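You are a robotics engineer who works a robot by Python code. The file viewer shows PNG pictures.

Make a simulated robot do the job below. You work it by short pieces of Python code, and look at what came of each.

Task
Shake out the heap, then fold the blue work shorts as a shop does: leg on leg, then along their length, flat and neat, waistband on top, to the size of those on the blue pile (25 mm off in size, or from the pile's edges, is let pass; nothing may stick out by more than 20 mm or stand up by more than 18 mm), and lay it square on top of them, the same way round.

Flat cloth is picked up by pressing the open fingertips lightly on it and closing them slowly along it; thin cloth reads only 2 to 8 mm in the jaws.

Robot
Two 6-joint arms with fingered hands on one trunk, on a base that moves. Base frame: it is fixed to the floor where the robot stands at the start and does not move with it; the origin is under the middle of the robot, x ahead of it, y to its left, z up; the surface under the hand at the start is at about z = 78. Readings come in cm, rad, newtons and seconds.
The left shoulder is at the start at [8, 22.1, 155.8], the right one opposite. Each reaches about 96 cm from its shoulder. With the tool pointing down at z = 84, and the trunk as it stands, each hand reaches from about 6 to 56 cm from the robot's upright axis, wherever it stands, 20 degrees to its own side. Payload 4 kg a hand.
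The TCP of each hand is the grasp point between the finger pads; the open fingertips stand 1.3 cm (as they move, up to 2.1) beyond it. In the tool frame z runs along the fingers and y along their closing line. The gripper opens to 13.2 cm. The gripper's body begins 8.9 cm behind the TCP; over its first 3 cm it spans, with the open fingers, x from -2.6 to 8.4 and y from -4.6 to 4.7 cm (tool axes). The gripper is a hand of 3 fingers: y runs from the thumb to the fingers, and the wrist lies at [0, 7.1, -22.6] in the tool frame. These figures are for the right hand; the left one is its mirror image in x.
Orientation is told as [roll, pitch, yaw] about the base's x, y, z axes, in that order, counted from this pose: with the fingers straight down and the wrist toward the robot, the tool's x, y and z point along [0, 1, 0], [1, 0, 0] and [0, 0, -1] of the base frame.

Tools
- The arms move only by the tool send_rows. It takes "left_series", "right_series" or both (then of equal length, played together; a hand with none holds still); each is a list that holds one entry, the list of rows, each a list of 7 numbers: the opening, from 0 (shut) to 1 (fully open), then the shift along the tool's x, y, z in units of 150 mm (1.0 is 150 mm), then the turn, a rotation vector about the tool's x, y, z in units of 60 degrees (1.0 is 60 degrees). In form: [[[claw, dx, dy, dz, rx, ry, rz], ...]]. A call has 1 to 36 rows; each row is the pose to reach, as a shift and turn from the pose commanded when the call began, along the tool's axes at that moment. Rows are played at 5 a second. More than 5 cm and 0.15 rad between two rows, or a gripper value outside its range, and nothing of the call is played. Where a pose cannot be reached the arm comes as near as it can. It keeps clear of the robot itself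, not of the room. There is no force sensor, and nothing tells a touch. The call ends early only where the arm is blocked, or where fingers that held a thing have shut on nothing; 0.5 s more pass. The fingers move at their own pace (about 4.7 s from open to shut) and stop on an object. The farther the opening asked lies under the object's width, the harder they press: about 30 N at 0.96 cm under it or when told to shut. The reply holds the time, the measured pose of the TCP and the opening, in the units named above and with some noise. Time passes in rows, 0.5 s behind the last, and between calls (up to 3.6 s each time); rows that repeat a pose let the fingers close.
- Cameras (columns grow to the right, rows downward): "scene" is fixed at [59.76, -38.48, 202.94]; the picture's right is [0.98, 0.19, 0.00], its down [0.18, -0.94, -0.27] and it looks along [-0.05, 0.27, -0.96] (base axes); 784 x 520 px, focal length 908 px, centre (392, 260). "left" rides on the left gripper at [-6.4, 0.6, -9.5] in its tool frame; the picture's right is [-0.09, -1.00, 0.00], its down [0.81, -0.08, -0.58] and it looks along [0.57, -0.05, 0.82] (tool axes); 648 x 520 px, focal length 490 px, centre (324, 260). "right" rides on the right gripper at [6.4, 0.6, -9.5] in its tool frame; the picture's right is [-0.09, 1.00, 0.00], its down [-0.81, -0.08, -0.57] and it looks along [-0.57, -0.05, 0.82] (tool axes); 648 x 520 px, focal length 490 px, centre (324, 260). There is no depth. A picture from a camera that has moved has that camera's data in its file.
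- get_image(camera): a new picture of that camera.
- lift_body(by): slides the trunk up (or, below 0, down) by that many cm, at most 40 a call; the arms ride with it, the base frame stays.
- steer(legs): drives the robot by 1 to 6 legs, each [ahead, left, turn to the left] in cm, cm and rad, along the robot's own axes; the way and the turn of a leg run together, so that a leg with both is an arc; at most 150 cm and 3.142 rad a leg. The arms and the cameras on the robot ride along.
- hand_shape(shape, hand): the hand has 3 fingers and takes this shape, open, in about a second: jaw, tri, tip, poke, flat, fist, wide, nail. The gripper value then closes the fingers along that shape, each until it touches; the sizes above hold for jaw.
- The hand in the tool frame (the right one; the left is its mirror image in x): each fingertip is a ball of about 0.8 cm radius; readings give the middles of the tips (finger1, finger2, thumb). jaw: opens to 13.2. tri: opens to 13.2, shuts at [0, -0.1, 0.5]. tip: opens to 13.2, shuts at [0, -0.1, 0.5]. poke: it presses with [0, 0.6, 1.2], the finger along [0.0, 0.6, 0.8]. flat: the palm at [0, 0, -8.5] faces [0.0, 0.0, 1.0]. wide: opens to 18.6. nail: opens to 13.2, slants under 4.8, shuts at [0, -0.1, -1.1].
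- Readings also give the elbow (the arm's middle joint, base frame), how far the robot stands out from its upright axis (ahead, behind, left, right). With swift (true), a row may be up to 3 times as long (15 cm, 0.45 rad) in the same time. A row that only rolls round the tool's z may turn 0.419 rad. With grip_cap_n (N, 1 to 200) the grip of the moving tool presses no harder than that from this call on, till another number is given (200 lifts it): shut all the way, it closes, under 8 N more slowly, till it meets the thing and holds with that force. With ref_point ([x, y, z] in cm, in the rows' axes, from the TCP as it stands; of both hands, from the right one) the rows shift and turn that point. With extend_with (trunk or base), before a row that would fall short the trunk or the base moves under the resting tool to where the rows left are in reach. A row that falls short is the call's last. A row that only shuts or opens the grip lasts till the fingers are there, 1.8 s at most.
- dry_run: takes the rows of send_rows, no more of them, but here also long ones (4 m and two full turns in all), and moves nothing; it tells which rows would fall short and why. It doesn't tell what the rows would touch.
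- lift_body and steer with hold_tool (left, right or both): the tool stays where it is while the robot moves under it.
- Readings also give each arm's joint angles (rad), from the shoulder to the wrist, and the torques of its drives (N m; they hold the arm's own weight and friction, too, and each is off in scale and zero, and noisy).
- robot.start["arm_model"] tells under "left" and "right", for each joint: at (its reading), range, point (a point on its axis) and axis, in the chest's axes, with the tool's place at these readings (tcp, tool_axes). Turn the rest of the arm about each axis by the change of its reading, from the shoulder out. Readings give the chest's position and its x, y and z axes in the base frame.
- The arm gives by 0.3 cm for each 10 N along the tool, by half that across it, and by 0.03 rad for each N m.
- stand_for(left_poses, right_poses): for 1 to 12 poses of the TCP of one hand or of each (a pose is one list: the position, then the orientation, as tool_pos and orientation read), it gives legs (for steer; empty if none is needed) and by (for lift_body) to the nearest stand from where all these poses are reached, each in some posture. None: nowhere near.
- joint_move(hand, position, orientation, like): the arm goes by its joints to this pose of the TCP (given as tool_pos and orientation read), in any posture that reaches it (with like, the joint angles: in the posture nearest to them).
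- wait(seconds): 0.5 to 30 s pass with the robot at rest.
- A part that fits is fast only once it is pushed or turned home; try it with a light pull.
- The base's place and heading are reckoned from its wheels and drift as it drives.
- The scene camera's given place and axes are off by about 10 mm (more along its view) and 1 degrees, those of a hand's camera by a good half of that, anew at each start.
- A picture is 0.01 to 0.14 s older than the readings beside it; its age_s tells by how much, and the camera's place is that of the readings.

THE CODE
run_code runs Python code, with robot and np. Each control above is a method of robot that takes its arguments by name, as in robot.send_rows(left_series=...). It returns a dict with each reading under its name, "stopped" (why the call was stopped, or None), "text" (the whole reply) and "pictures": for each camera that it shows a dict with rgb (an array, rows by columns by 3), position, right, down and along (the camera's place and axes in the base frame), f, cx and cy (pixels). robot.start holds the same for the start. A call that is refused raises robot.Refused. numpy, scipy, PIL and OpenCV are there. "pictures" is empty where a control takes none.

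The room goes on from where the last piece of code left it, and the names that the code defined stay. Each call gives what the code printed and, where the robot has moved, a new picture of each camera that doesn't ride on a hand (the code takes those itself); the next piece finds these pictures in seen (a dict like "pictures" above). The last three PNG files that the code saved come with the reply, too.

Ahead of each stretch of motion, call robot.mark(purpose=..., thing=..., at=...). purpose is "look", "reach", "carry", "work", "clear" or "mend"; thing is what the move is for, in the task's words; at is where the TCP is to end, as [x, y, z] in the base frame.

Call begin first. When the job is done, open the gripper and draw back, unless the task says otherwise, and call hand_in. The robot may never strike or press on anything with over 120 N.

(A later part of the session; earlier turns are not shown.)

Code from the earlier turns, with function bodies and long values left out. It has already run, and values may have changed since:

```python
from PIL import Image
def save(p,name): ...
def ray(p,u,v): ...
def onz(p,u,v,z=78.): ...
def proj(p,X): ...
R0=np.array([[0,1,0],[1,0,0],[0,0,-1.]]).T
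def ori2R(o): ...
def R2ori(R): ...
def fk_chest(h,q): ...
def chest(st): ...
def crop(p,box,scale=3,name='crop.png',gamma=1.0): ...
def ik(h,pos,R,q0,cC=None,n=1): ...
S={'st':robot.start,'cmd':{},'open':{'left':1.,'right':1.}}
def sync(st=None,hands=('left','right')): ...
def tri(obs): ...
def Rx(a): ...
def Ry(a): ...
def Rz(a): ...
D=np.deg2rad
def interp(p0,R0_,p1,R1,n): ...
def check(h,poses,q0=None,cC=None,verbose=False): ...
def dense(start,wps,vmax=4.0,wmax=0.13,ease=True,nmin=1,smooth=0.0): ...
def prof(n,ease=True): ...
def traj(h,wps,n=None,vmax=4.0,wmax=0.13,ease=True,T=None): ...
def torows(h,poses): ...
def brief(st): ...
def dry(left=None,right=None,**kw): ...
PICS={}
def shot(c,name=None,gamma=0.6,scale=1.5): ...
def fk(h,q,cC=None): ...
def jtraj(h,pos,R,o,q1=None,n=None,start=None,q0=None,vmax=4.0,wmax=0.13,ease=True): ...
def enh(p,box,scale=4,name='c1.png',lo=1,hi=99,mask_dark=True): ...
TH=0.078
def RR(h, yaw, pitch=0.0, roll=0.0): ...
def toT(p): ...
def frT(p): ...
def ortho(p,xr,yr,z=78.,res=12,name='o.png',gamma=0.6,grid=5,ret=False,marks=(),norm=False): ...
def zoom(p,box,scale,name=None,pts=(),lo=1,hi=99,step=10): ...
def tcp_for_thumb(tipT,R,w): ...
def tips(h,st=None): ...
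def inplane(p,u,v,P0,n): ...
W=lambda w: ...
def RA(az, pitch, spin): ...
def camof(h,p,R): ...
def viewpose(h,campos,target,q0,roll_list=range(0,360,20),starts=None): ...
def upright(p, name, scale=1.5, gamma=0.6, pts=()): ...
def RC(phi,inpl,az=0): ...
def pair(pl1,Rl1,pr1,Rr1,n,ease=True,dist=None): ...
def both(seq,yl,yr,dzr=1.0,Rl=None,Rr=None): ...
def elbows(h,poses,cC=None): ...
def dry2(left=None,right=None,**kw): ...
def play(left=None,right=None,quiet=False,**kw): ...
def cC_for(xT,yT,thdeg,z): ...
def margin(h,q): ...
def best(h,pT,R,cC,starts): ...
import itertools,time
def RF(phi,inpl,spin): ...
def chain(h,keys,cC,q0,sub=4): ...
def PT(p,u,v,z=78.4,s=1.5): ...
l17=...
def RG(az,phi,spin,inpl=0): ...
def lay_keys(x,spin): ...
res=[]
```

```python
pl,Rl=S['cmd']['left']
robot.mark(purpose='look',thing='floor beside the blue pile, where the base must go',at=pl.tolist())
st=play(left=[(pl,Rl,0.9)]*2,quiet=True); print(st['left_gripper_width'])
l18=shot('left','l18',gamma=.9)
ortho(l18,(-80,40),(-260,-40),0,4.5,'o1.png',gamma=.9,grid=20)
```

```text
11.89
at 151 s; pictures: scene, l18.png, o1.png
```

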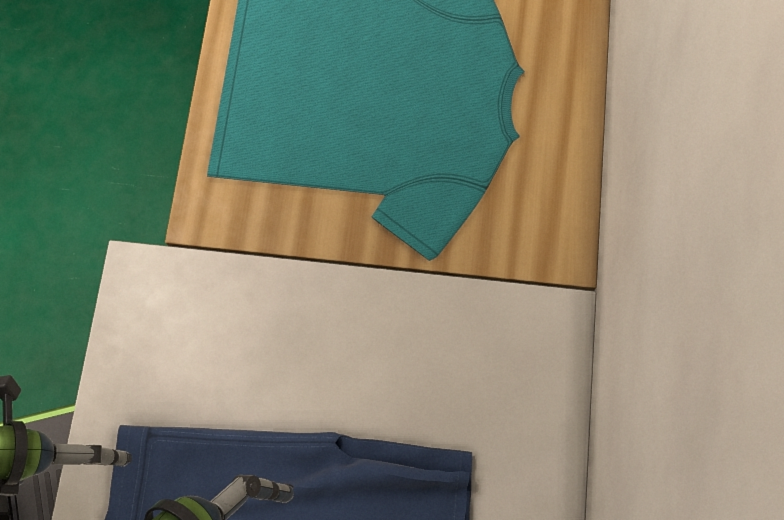

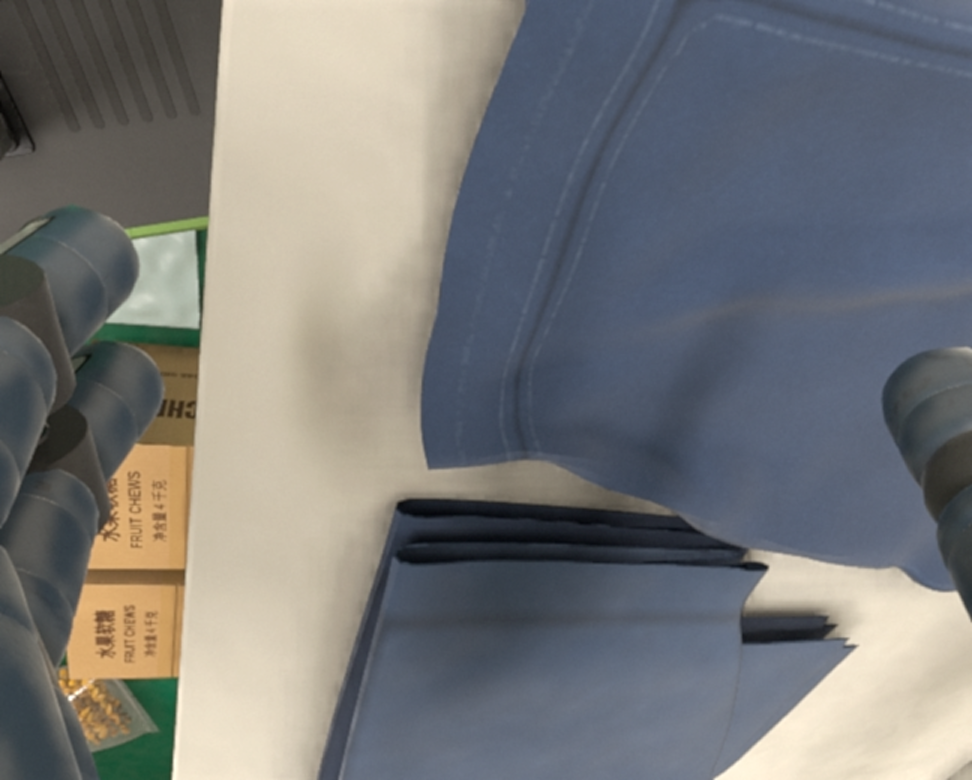

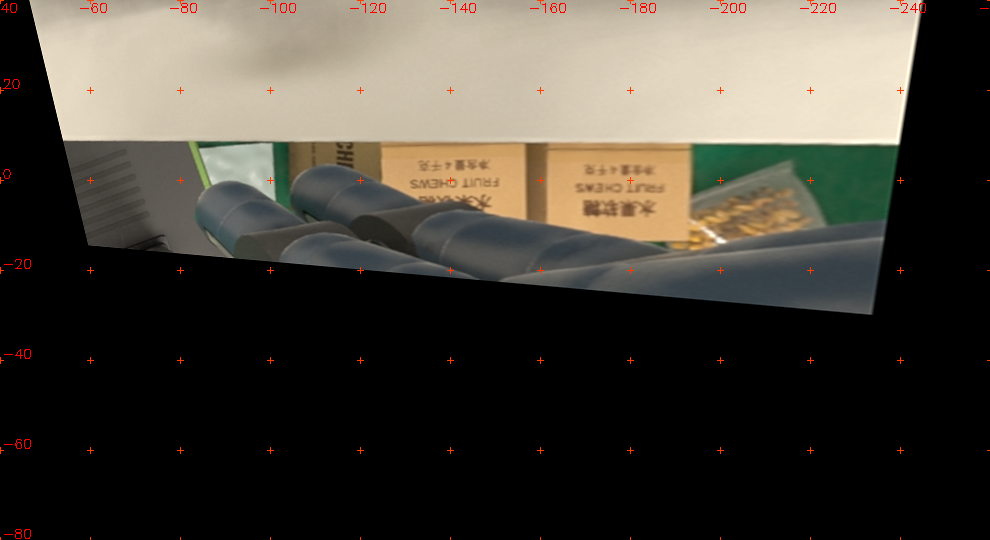

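```python
res=[]
for xb,yb,th,z,sr,pe in itertools.product([-6,-2],[-36,-32,-28],[-10,-20],[139,134],[-172],[25]):
    c1=cC_for(xb,yb,th,z)
    a=chain('left',[([65.5,-38.5,79.4],RF(-3,0,-180)),([47.5,-38.5,96],RF(12,0,-180)),([30.5,-38.5,81.5],RF(pe,0,-180)),([46,-36.5,80.5],RF(-20,0,-180)),([46,-36.5,81],RF(-35,0,-180)),([44,-36.5,108],RF(15,0,-180))],c1,[-.4,.5,0,1,-.3,-.8,-2.5],4)
    b=chain('right',[([66,-56.5,79.4],RF(-3,0,sr)),([47.5,-56.5,96],RF(12,0,sr)),([30.5,-56.5,81.5],RF(pe,0,sr)),([46,-56,80.5],RF(-20,0,sr)),([46,-56,81],RF(-35,0,sr)),([44,-56,108],RF(15,0,sr))],c1,[0,.5,0,1,.3,-.8,2.7],4)
    res.append((min(a[0],b[0]),xb,yb,th,z,pe,np.array([a[0],b[0]]),a[1][2],b[1][0],b[1][2]))
res.sort(key=lambda x:-x[0])
for x in res[:10]: print(np.round(x[0],2),*x[1:])
```

```text
-0.01 -6 -28 -10 134 25 [ 0.2  -0.01] [-1.12 -0.16  0.    1.91 -1.08 -1.41 -1.86] [-0.07  0.77  0.    0.69  0.2  -0.84  2.82] [ 0.19 -0.56  0.    2.2   0.7  -0.68  2.29]
-0.01 -2 -32 -10 139 25 [ 0.22 -0.01] [-1.22 -0.29  0.    1.88 -1.12 -1.42 -1.67] [-0.13  0.61  0.    0.82  0.16 -0.8   2.89] [ 0.01 -0.68  0.    2.11  0.7  -0.4   2.29]
-0.01 -2 -28 -10 139 25 [ 0.27 -0.01] [-1.24 -0.18  0.    1.79 -1.12 -1.45 -1.67] [-0.07  0.63  0.    0.79  0.21 -0.81  2.8 ] [ 0.3  -0.65  0.    2.1   0.97 -0.63  1.94]
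-0.01 -2 -28 -10 134 25 [ 0.15 -0.01] [-1.24 -0.18  0.    1.94 -1.11 -1.51 -1.8 ] [-0.07  0.59  0.    1.    0.19 -0.98  2.84] [ 0.3  -0.67  0.    2.25  0.84 -0.71  2.11]
-0.01 -2 -28 -20 134 25 [ 0.1  -0.01] [-1.17 -0.26  0.    2.   -1.13 -1.6  -1.75] [-0.25  0.77  0.    0.68  0.2  -0.84  2.82] [-0.   -0.56  0.    2.2   0.68 -0.67  2.31]
-0.43 -6 -32 -10 134 25 [ 0.2  -0.43] [-1.08 -0.26  0.    2.01 -1.07 -1.37 -1.86] [-0.14  0.75  0.    0.72  0.15 -0.84  2.9 ] [-0.03 -0.59  0.    2.22  0.42 -0.55  2.61]
-0.52 -2 -32 -10 134 25 [ 0.14 -0.52] [-1.22 -0.29  0.    2.03 -1.11 -1.49 -1.8 ] [-0.13  0.58  0.    1.02  0.14 -0.97  2.92] [ 0.01 -0.71  0.    2.27  0.54 -0.51  2.47]
-0.55 -2 -32 -20 134 25 [ 0.05 -0.55] [-1.17 -0.37  0.    2.08 -1.13 -1.58 -1.73] [-0.32  0.76  0.    0.71  0.15 -0.84  2.91] [-0.23 -0.59  0.    2.22  0.39 -0.54  2.65]
-1.66 -2 -36 -10 139 25 [ 0.13 -1.66] [-1.19 -0.39  0.    1.96 -1.12 -1.38 -1.65] [-0.2   0.61  0.    0.82  0.1  -0.8   2.99] [-0.27 -0.69  0.    2.11  0.08 -0.3   3.  ]
-1.82 -6 -36 -10 134 25 [ 0.16 -1.82] [-1.03 -0.37  0.    2.08 -1.06 -1.31 -1.87] [-0.2   0.75  0.    0.72  0.1  -0.83  2.99] [-0.25 -0.59  0.    2.22  0.07 -0.5   3.  ]
at 151 s; pictures: none, as the robot has not moved
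```

```python
def leg_to(xT,yT,thdeg):
    b=S['st']['robot x, y, heading']; d=frT([xT,yT,0])[:2]-np.array(b[:2]); dth=TH+D(thdeg)-b[2]
    m=b[2]+dth/2; sc=np.sinc(dth/2/np.pi)
    return [float((d[0]*np.cos(m)+d[1]*np.sin(m))/sc),float((-d[0]*np.sin(m)+d[1]*np.cos(m))/sc),float(dth)]
robot.mark(purpose='reach',thing='hems of the blue work shorts',at=frT([65.5,-47,79.4]).tolist())
st=robot.steer(legs=[leg_to(-2,-33,-13)]); sync(st); brief(st)
print(toT([*st['robot x, y, heading'][:2],0]),toT(st['left_tool_pos']),toT(st['right_tool_pos']))
r33=shot('right','r33'); ortho(r33,(20,72),(-80,-28),79.2,17,'o1.png',gamma=.55)
```

```text
t 153.1 stopped None base [-0.01, -33.81, -0.142] chest z 138.68
  left [27.09, -34.36, 91.96] [0.038, 0.209, 2.836] w 11.89 q [-1.15 -0.53  0.    2.45 -0.72 -1.35 -2.2 ]
  right [48.63, -53.58, 108.95] [0.628, -0.023, -2.028] w 10.14 q [-0.24  0.06  0.    2.48  0.3  -1.68  2.06]
[ -2.64 -33.71   0.  ] [ 24.33 -36.37  91.96] [ 44.31 -57.21 108.95]
at 153 s; pictures: scene, r33.png, o1.png
```

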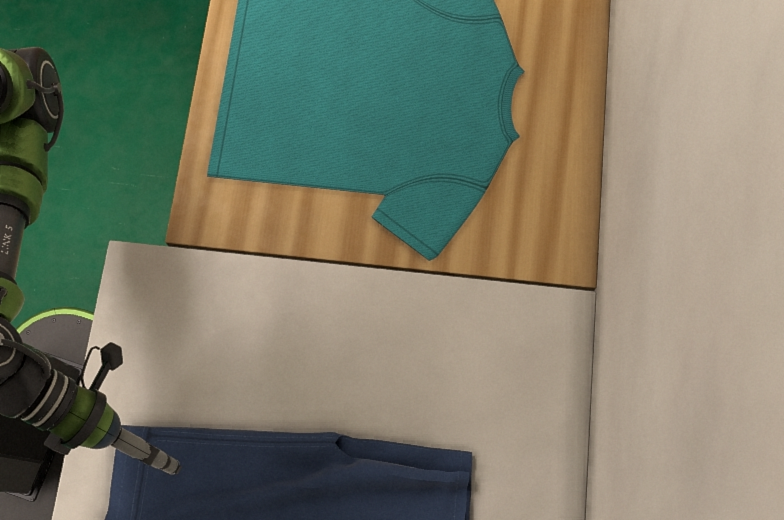

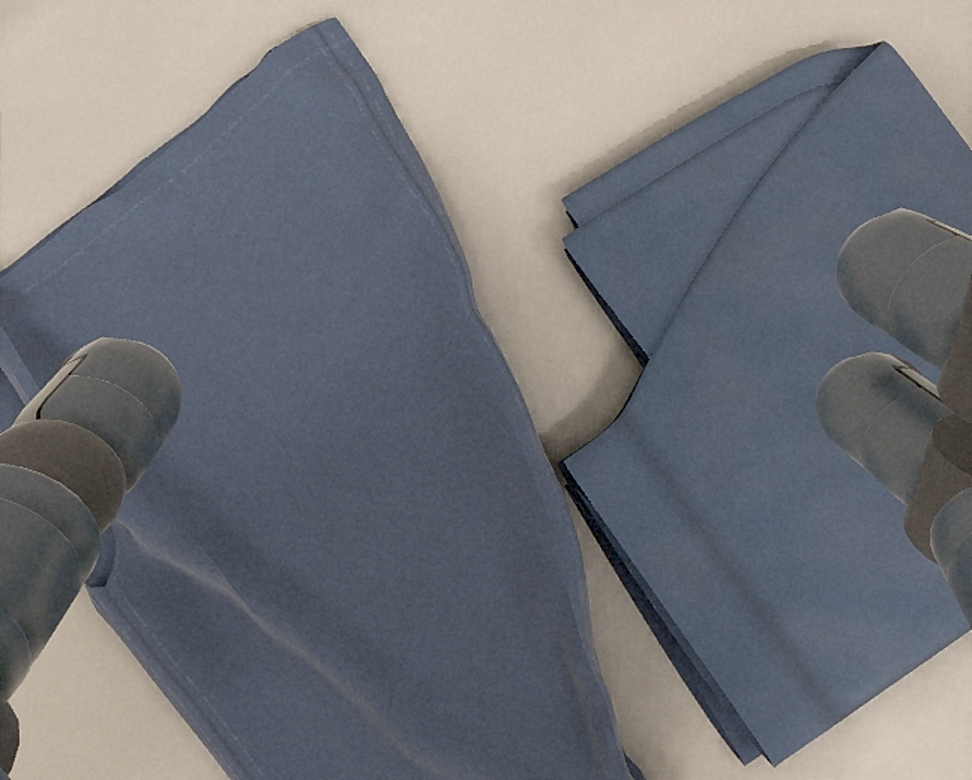

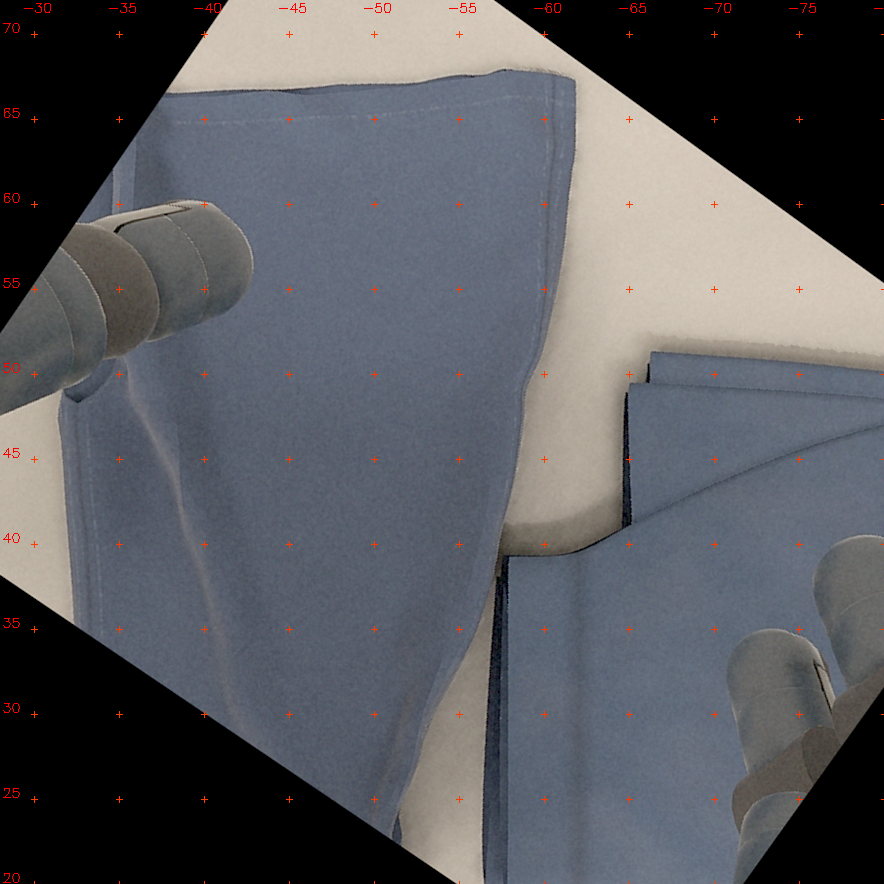

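```python
RLh=RF(-6,0,-177); RRh=RF(-6,0,-170)
A=traj('left',[(frT([50,-37,93]),RF(5,0,-180),W(6)),(frT([65.8,-38.6,83.5]),RLh,W(3.8))],n=17,T=[6,5])
B=traj('right',[(frT([58,-57,95]),RF(10,0,-150),W(6)),(frT([66.8,-56.2,83.5]),RRh,W(3.8))],n=17,T=[6,5])
print(check('left',A+[(frT([65.8,-38.6,79.4]),RLh,0)]),check('right',B+[(frT([66.8,-56.2,79.4]),RRh,0)]))
print(dry2(left=A+[(frT([65.8,-38.6,79.4]),RLh,0)],right=B+[(frT([66.8,-56.2,79.4]),RRh,0)]))
```

```text
(array([-0.24,  0.57,  0.  ,  0.91, -0.34, -0.98, -2.52]), np.float64(0.0), np.float64(0.15)) (array([-0.21,  0.84,  0.  ,  0.43,  0.19, -0.69,  2.86]), np.float64(0.0), np.float64(0.3))
True
at 153 s; pictures: scene
```

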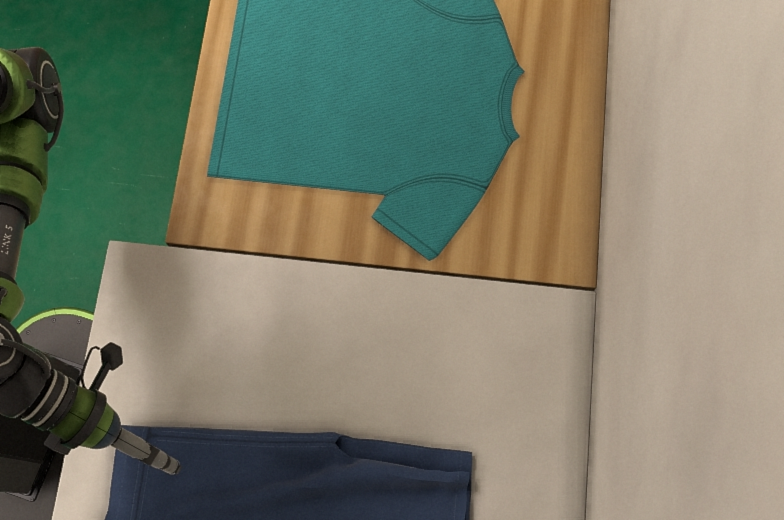

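```python
st=play(left=A,right=B)
r34=shot('right','r34'); l19=shot('left','l19')
print(tips('left'),tips('right'))
a=ortho(r34,(56,72),(-66,-46),78.9,34,'o1.png',gamma=.55,grid=2); ortho(l19,(56,72),(-49,-29),78.9,34,'o2.png',gamma=.8,grid=2)
Image.fromarray(np.hstack([np.array(Image.open('o2.png')),np.array(Image.open('o1.png'))])).save('o3.png')
Image.open('r34.png').save('r34.png'); Image.open('l19.png').save('l19.png'); Image.open('o3.png').save('o3.png')
```

```text
t 157.7 stopped None base [-0.01, -33.8, -0.142] chest z 138.68
  left [68.58, -33.42, 83.59] [-0.004, -0.105, -3.007] w 3.81 q [-0.24  0.53  0.    1.12 -0.31 -1.13 -2.57]
  right [71.03, -50.92, 83.52] [-0.017, -0.103, -2.89] w 3.86 q [-0.21  0.71  0.    0.8   0.14 -0.93  2.92]
[[ 62.99 -37.61  83.39]
 [ 63.23 -39.95  83.38]
 [ 68.5  -38.48  82.87]] [[ 64.39 -58.    83.22]
 [ 63.97 -55.62  83.35]
 [ 69.48 -55.84  82.85]]
at 158 s; pictures: scene, r34.png, l19.png, o3.png
```

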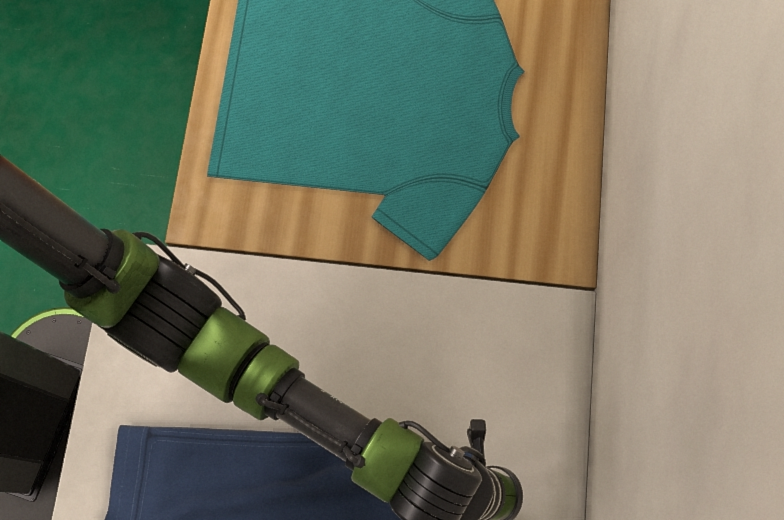

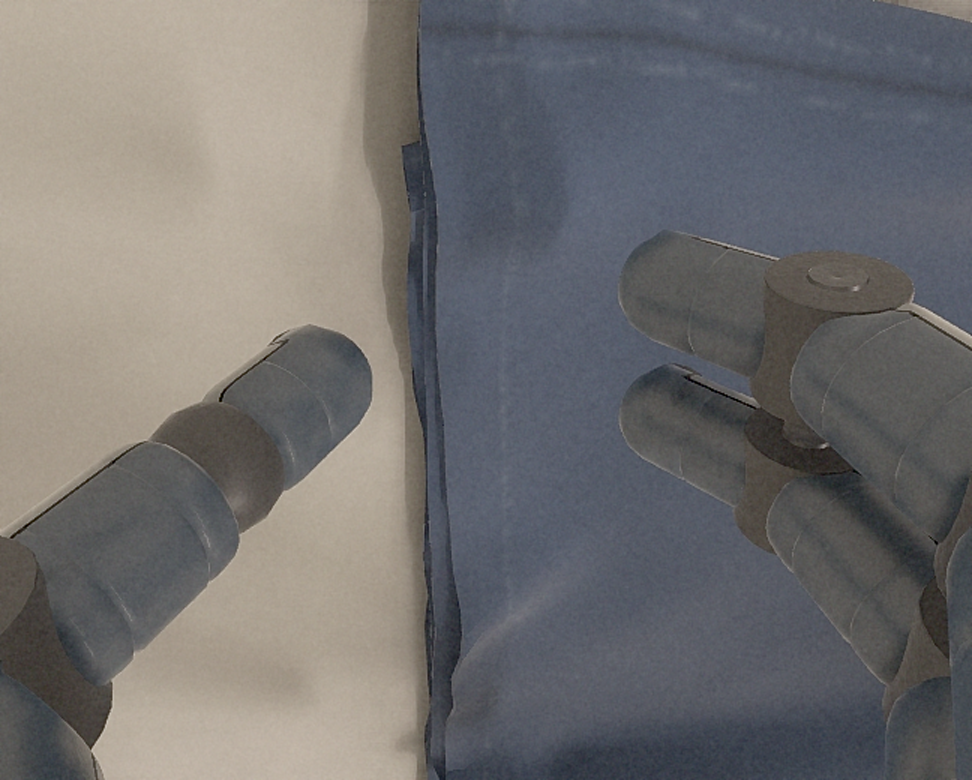

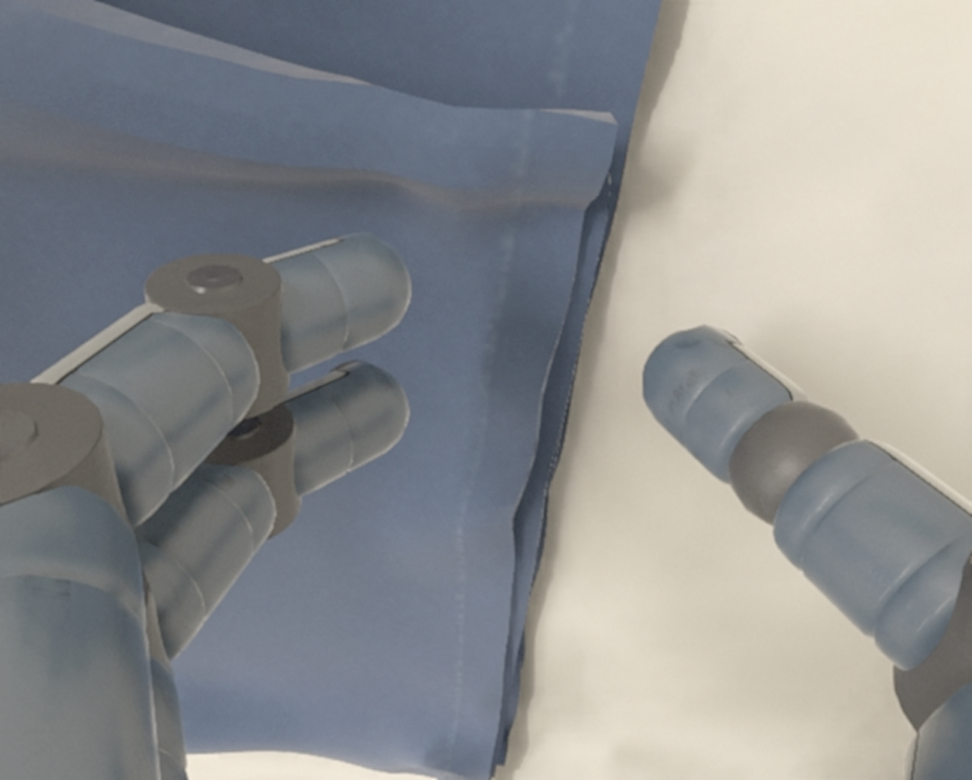

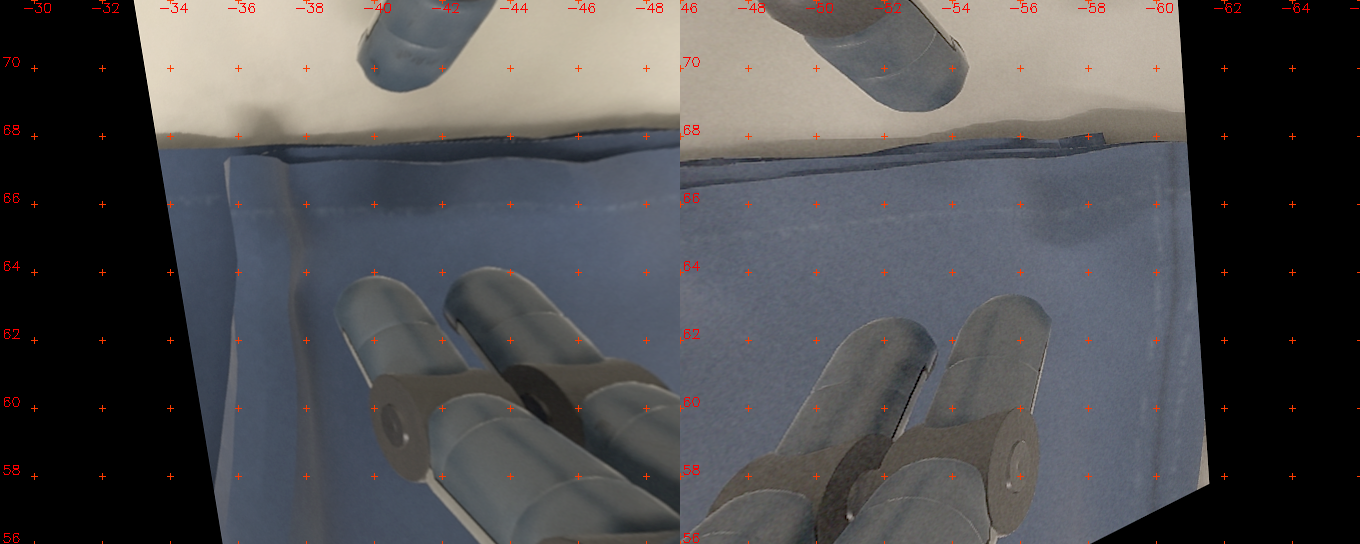

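```python
def pinch_rows(h,pT,R,w0,shift,z=None,step=.5,dz=0):
    out=[]; ws=list(np.arange(w0-step,1.25,-step))
    for w in ws:
        f=(w0-w)/w0; out.append((frT(np.array(pT)+np.array(shift)*f),R,W(w)))
    out+=[(frT(np.array(pT)+np.array(shift)),R,0.)]*2
    return out
PL=[66.3,-38.6,79.45]; PR=[66.9,-55.7,79.45]
A=traj('left',[(frT(PL),RLh,W(3.8))],n=4)+pinch_rows('left',PL,RLh,3.8,[-1.5,0,0])
B=traj('right',[(frT(PR),RRh,W(3.8))],n=4)+pinch_rows('right',PR,RRh,3.8,[-1.5,-.25,0])
st=play(left=A,right=B); print(st['left_fingertips'],st['right_fingertips']); print(tips('left'),tips('right'))
r35=shot('right','r35'); l20=shot('left','l20')
```

```text
t 160.5 stopped None base [-0.0, -33.8, -0.142] chest z 138.69
  left [67.61, -33.53, 79.64] [-0.002, -0.105, -3.007] w 0.86 q [-0.25  0.51  0.    1.03 -0.33 -1.03 -2.52]
  right [69.61, -50.67, 79.65] [-0.017, -0.101, -2.89] w 1.31 q [-0.21  0.68  0.    0.73  0.15 -0.83  2.91]
[[-1.24, 0.68, 0.3], [1.19, 0.64, 0.25], [0.02, -0.44, -0.15]] [[1.2, 0.68, 0.17], [-1.26, 0.83, 0.27], [0.01, -0.59, -0.07]]
[[ 64.02 -37.5   79.42]
 [ 64.2  -39.92  79.46]
 [ 65.25 -38.69  79.74]] [[ 64.97 -57.24  79.53]
 [ 64.39 -54.84  79.49]
 [ 66.04 -55.85  79.66]]
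at 161 s; pictures: scene, r35.png, l20.png
```

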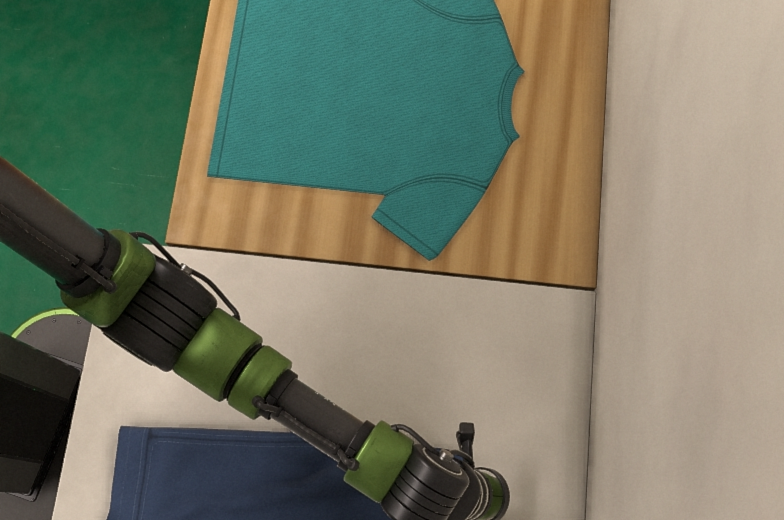

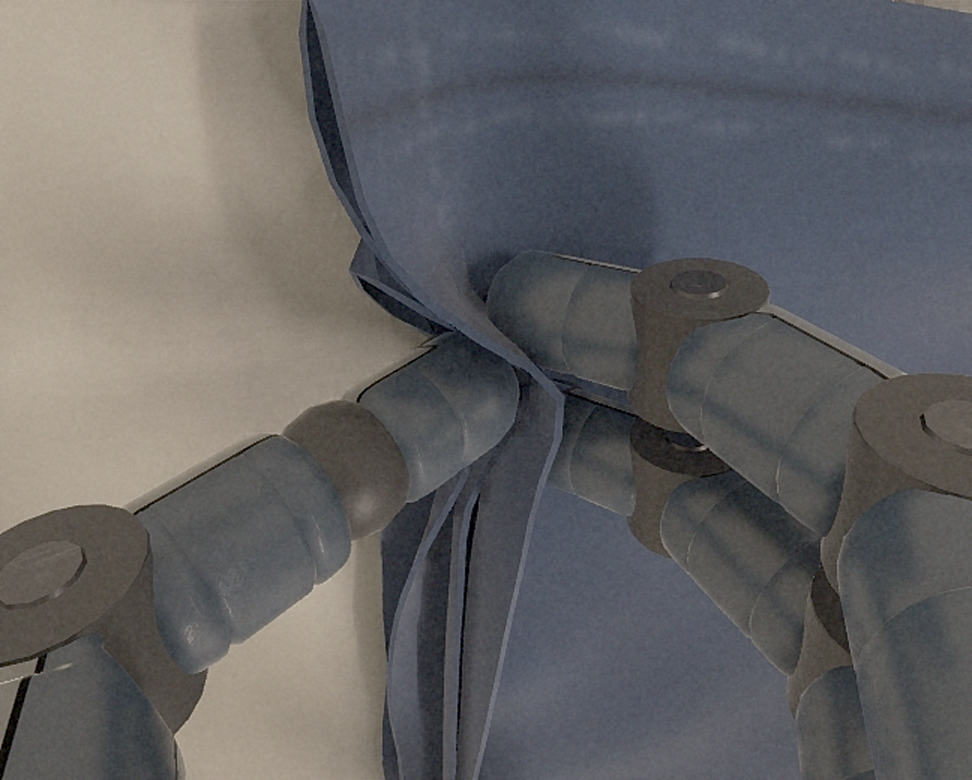

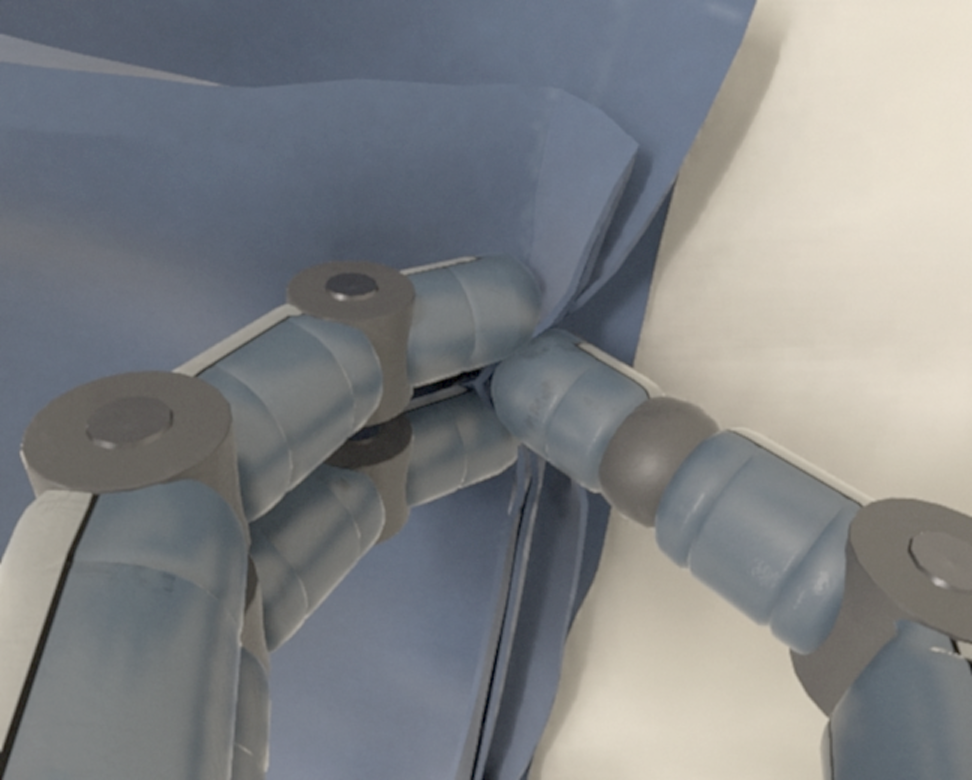

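```python
A=traj('left',[(frT([63.8,-38.6,82]),RF(-4,0,-177),0),(frT([61,-38.6,85]),RF(0,0,-177),0)],n=5)
B=traj('right',[(frT([64.4,-55.95,82]),RF(-4,0,-170),0),(frT([61.6,-55.95,85]),RF(0,0,-170),0)],n=5)
robot.mark(purpose='work',thing='blue work shorts: fold along their length',at=frT([31,-47,81]).tolist())
st=play(left=A,right=B); print(st['left_fingertips'],st['right_fingertips'])
r36=shot('right','r36'); l21=shot('left','l21')
```

```text
t 162.2 stopped None base [-0.01, -33.8, -0.142] chest z 138.68
  left [63.74, -33.75, 85.11] [-0.003, -0.003, -3.007] w 0.72 q [-0.31  0.34  0.    1.44 -0.39 -1.19 -2.52]
  right [65.75, -51.01, 85.05] [0.003, -0.002, -2.892] w 0.96 q [-0.22  0.44  0.    1.29  0.13 -1.04  2.94]
[[-1.24, 0.68, 0.3], [1.19, 0.64, 0.25], [0.02, -0.44, -0.15]] [[1.18, 0.66, 0.28], [-1.26, 0.83, 0.27], [-0.06, -0.5, -0.18]]
at 163 s; pictures: scene, r36.png, l21.png
```

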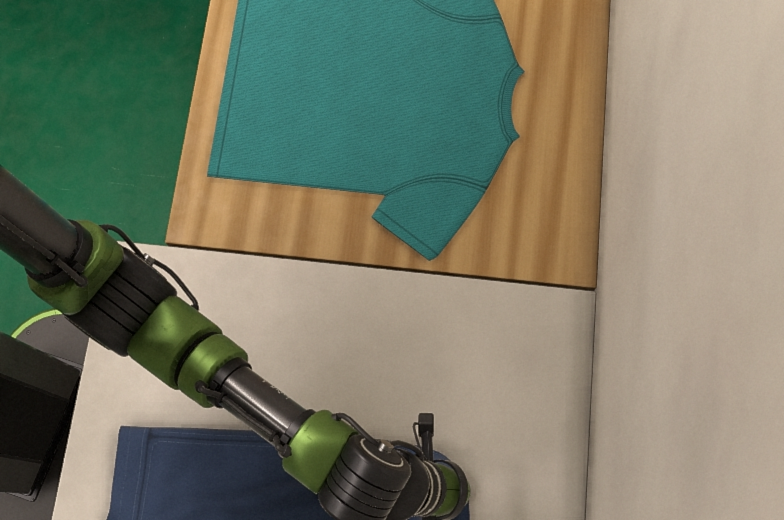

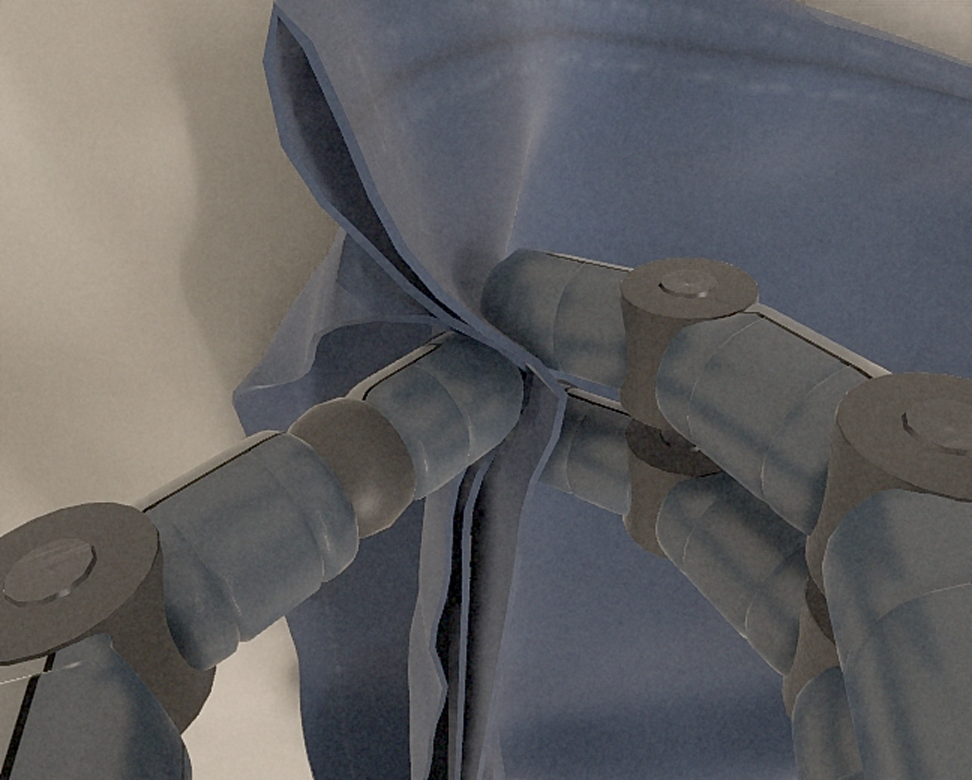

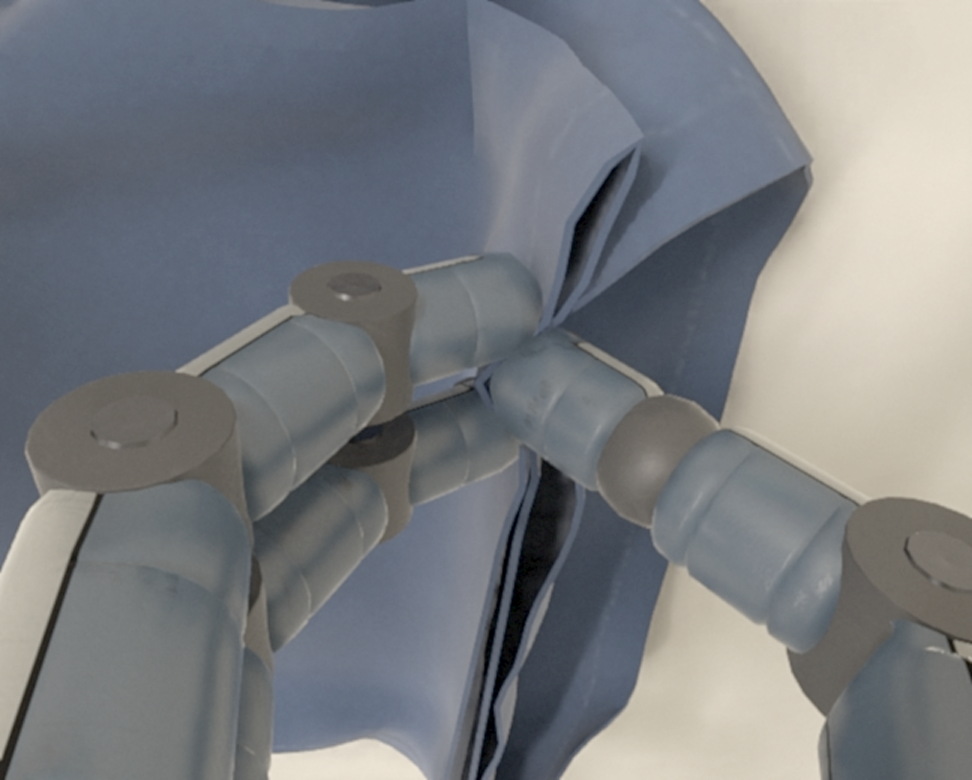

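```python
import inspect
brief(S['st'])
print(S['open'])
ps=shot('scene','s0'); pl=shot('left','l0'); pr=shot('right','r0')
```

```text
t 162.2 stopped None base [-0.01, -33.8, -0.142] chest z 138.68
  left [63.74, -33.75, 85.11] [-0.003, -0.003, -3.007] w 0.72 q [-0.31  0.34  0.    1.44 -0.39 -1.19 -2.52]
  right [65.75, -51.01, 85.05] [0.003, -0.002, -2.892] w 0.96 q [-0.22  0.44  0.    1.29  0.13 -1.04  2.94]
{'left': 0.0, 'right': 0.0}
at 163 s; pictures: s0.png, l0.png, r0.png
```

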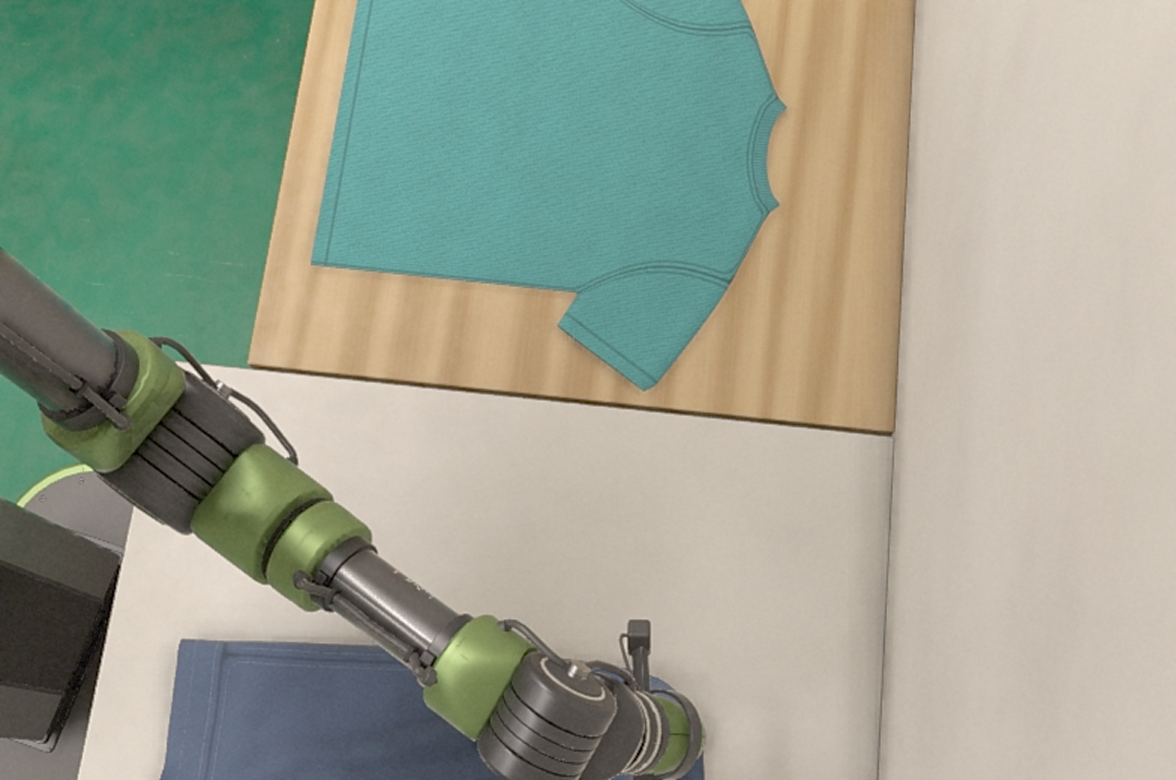

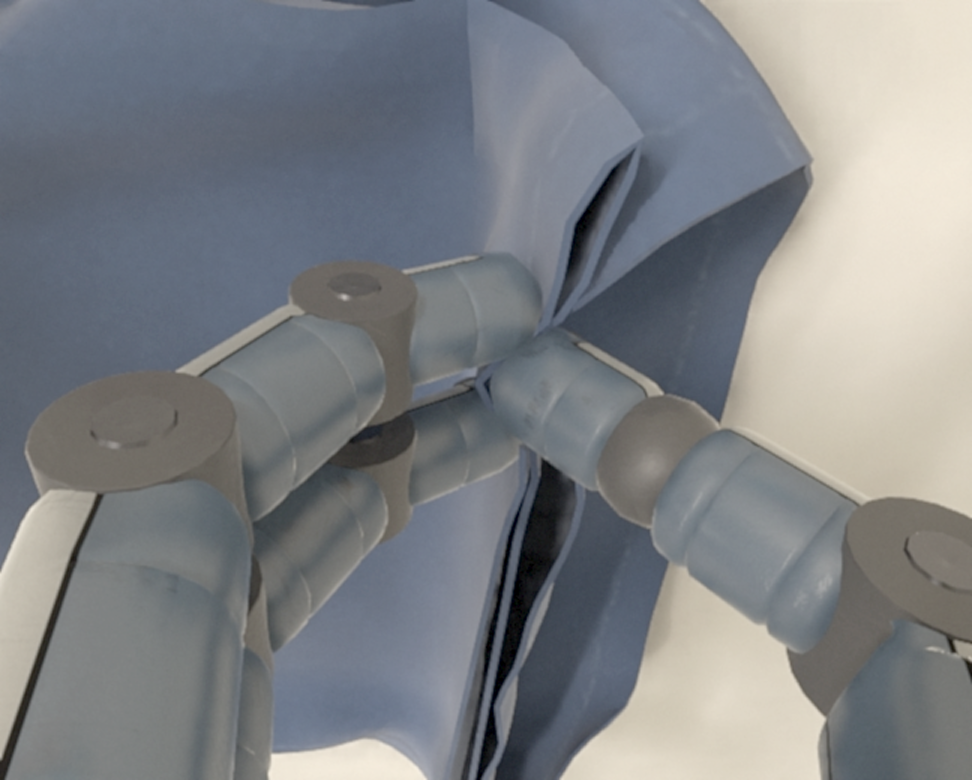

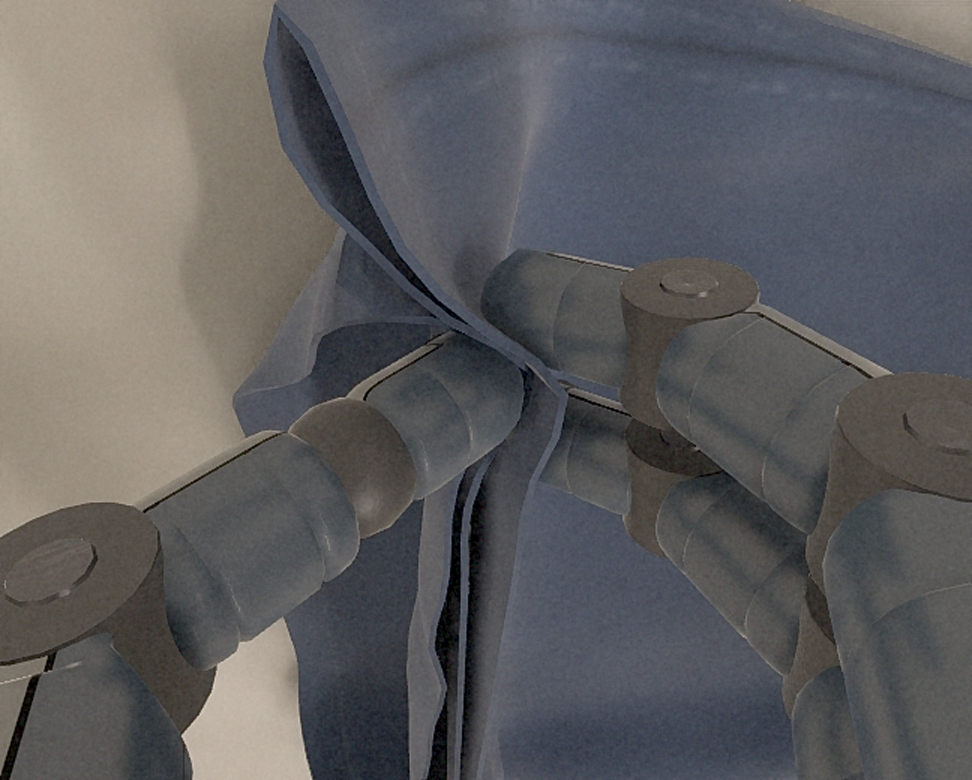

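```python
import time
st=S['st']
print(list(st.keys()))
print({h:toT(S['cmd'][h][0]) for h in ('left','right')})
cC=cC_for(-2.6,-33.7,-12.6,138.7)
for pit in (20,30,40,50):
  for h,y,sp,x0 in (('left',-38.6,-177,61),('right',-55.95,-170,61.6)):
    keys=[([x0,y,85],RF(0,0,sp)),([46.5,y,95.5],RF(pit*.4,0,sp)),([29.2,y,81.8],RF(pit,0,sp)),([24,y,84],RF(pit,0,sp))]
    m,qs=chain(h,keys,cC,st[h+'_joint angles'])
    print(pit,h,round(m,2),np.round(qs[1],2),np.round(qs[2],2),np.round(qs[3],2))
```

```text
['stopped', 'text', 't', 'left_tool_pos', 'left_orientation', 'left_gripper_width', 'left_shape', 'left_fingertips', 'left_joint angles', 'left_joint torques', 'left_elbow', 'right_tool_pos', 'right_orientation', 'right_gripper_width', 'right_shape', 'right_fingertips', 'right_joint angles', 'right_joint torques', 'right_elbow', "left joints allow a turn about the tool's z of", "right joints allow a turn about the tool's z of", 'trunk travel left (down, up)', 'robot x, y, heading', 'stands out', 'chest position', 'chest axes', 'pictures']
{'left': array([ 61. , -38.6,  85. ]), 'right': array([ 61.6 , -55.95,  85.  ])}
20 left 0.32 [-0.54  0.05  0.    2.1  -0.57 -1.5  -2.48] [-1.17 -0.34  0.    1.97 -1.03 -1.48 -1.68] [-1.37 -0.35  0.    2.05 -1.05 -1.69 -1.63]
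20 right 0.03 [-0.22  0.04  0.    2.11  0.12 -1.32  2.97] [-0.21 -0.64  0.    2.15  0.26 -0.49  2.77] [-0.2  -0.81  0.    2.27  0.29 -0.45  2.73]
30 left 0.25 [-0.57  0.01  0.    2.11 -0.63 -1.45 -2.44] [-1.29 -0.34  0.    1.9  -1.22 -1.54 -1.54] [-1.49 -0.34  0.    1.96 -1.22 -1.75 -1.53]
30 right 0.04 [-0.22 -0.01  0.    2.13  0.12 -1.23  2.96] [-0.21 -0.71  0.    2.1   0.62 -0.21  2.39] [-0.2  -0.87  0.    2.21  0.82 -0.18  2.18]
40 left 0.18 [-0.6  -0.03  0.    2.13 -0.69 -1.39 -2.4 ] [-1.39 -0.33  0.    1.79 -1.39 -1.62 -1.42] [-1.59 -0.32  0.    1.85 -1.37 -1.83 -1.45]
40 right -0.62 [-0.21 -0.06  0.    2.16  0.13 -1.14  2.95] [-0.31 -0.74  0.    2.01  0.01  0.13  3.  ] [-0.32 -0.9   0.    2.11  0.02  0.18  3.  ]
50 left 0.1 [-0.63 -0.06  0.    2.13 -0.76 -1.33 -2.35] [-1.46 -0.3   0.    1.66 -1.54 -1.71 -1.32] [-1.66 -0.29  0.    1.72 -1.52 -1.91 -1.38]
50 right -0.77 [-0.21 -0.1   0.    2.17  0.14 -1.04  2.94] [-0.31 -0.75  0.    1.89 -0.    0.42  3.  ] [-0.33 -0.9   0.    1.99  0.    0.47  3.  ]
at 163 s; pictures: none, as the robot has not moved
```

```python
robot.mark(purpose='work',thing='blue work shorts (fold along their length)',at=list(map(float,frT([29.3,-47.3,82]))))
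def keysF(h):
    y,sp=(-38.6,-177) if h=='left' else (-55.95,-170)
    dx=0 if h=='left' else .3
    return [(frT([49+dx,y,94.5]),RF(6,0,sp),0.),(frT([45+dx,y,95.0]),RF(11,0,sp),0.),(frT([36.5+dx,y,88.5]),RF(19,0,sp),0.)]
L=traj('left',keysF('left'),n=14); Rr_=traj('right',keysF('right'),n=14)
print(check('left',L),check('right',Rr_))
if dry2(L,Rr_):
    play(L,Rr_)
    ps=shot('scene','s1'); pl=shot('left','l1'); pr=shot('right','r1')
```

```text
(array([-0.89, -0.26,  0.  ,  2.11, -0.92, -1.38, -2.02]), np.float64(0.0), np.float64(0.1)) (array([-0.21, -0.42,  0.  ,  2.24,  0.17, -0.8 ,  2.89]), np.float64(0.0), np.float64(0.12))
t 166.2 stopped None base [-0.01, -33.8, -0.142] chest z 138.68
  left [39.29, -35.72, 88.73] [0.017, 0.337, -3.009] w 0.7 q [-0.91 -0.26  0.    2.12 -0.93 -1.39 -2.02]
  right [40.94, -52.98, 88.53] [0.061, 0.328, -2.88] w 0.96 q [-0.21 -0.43  0.    2.24  0.16 -0.8   2.89]
at 167 s; pictures: scene, s1.png, l1.png, r1.png
```

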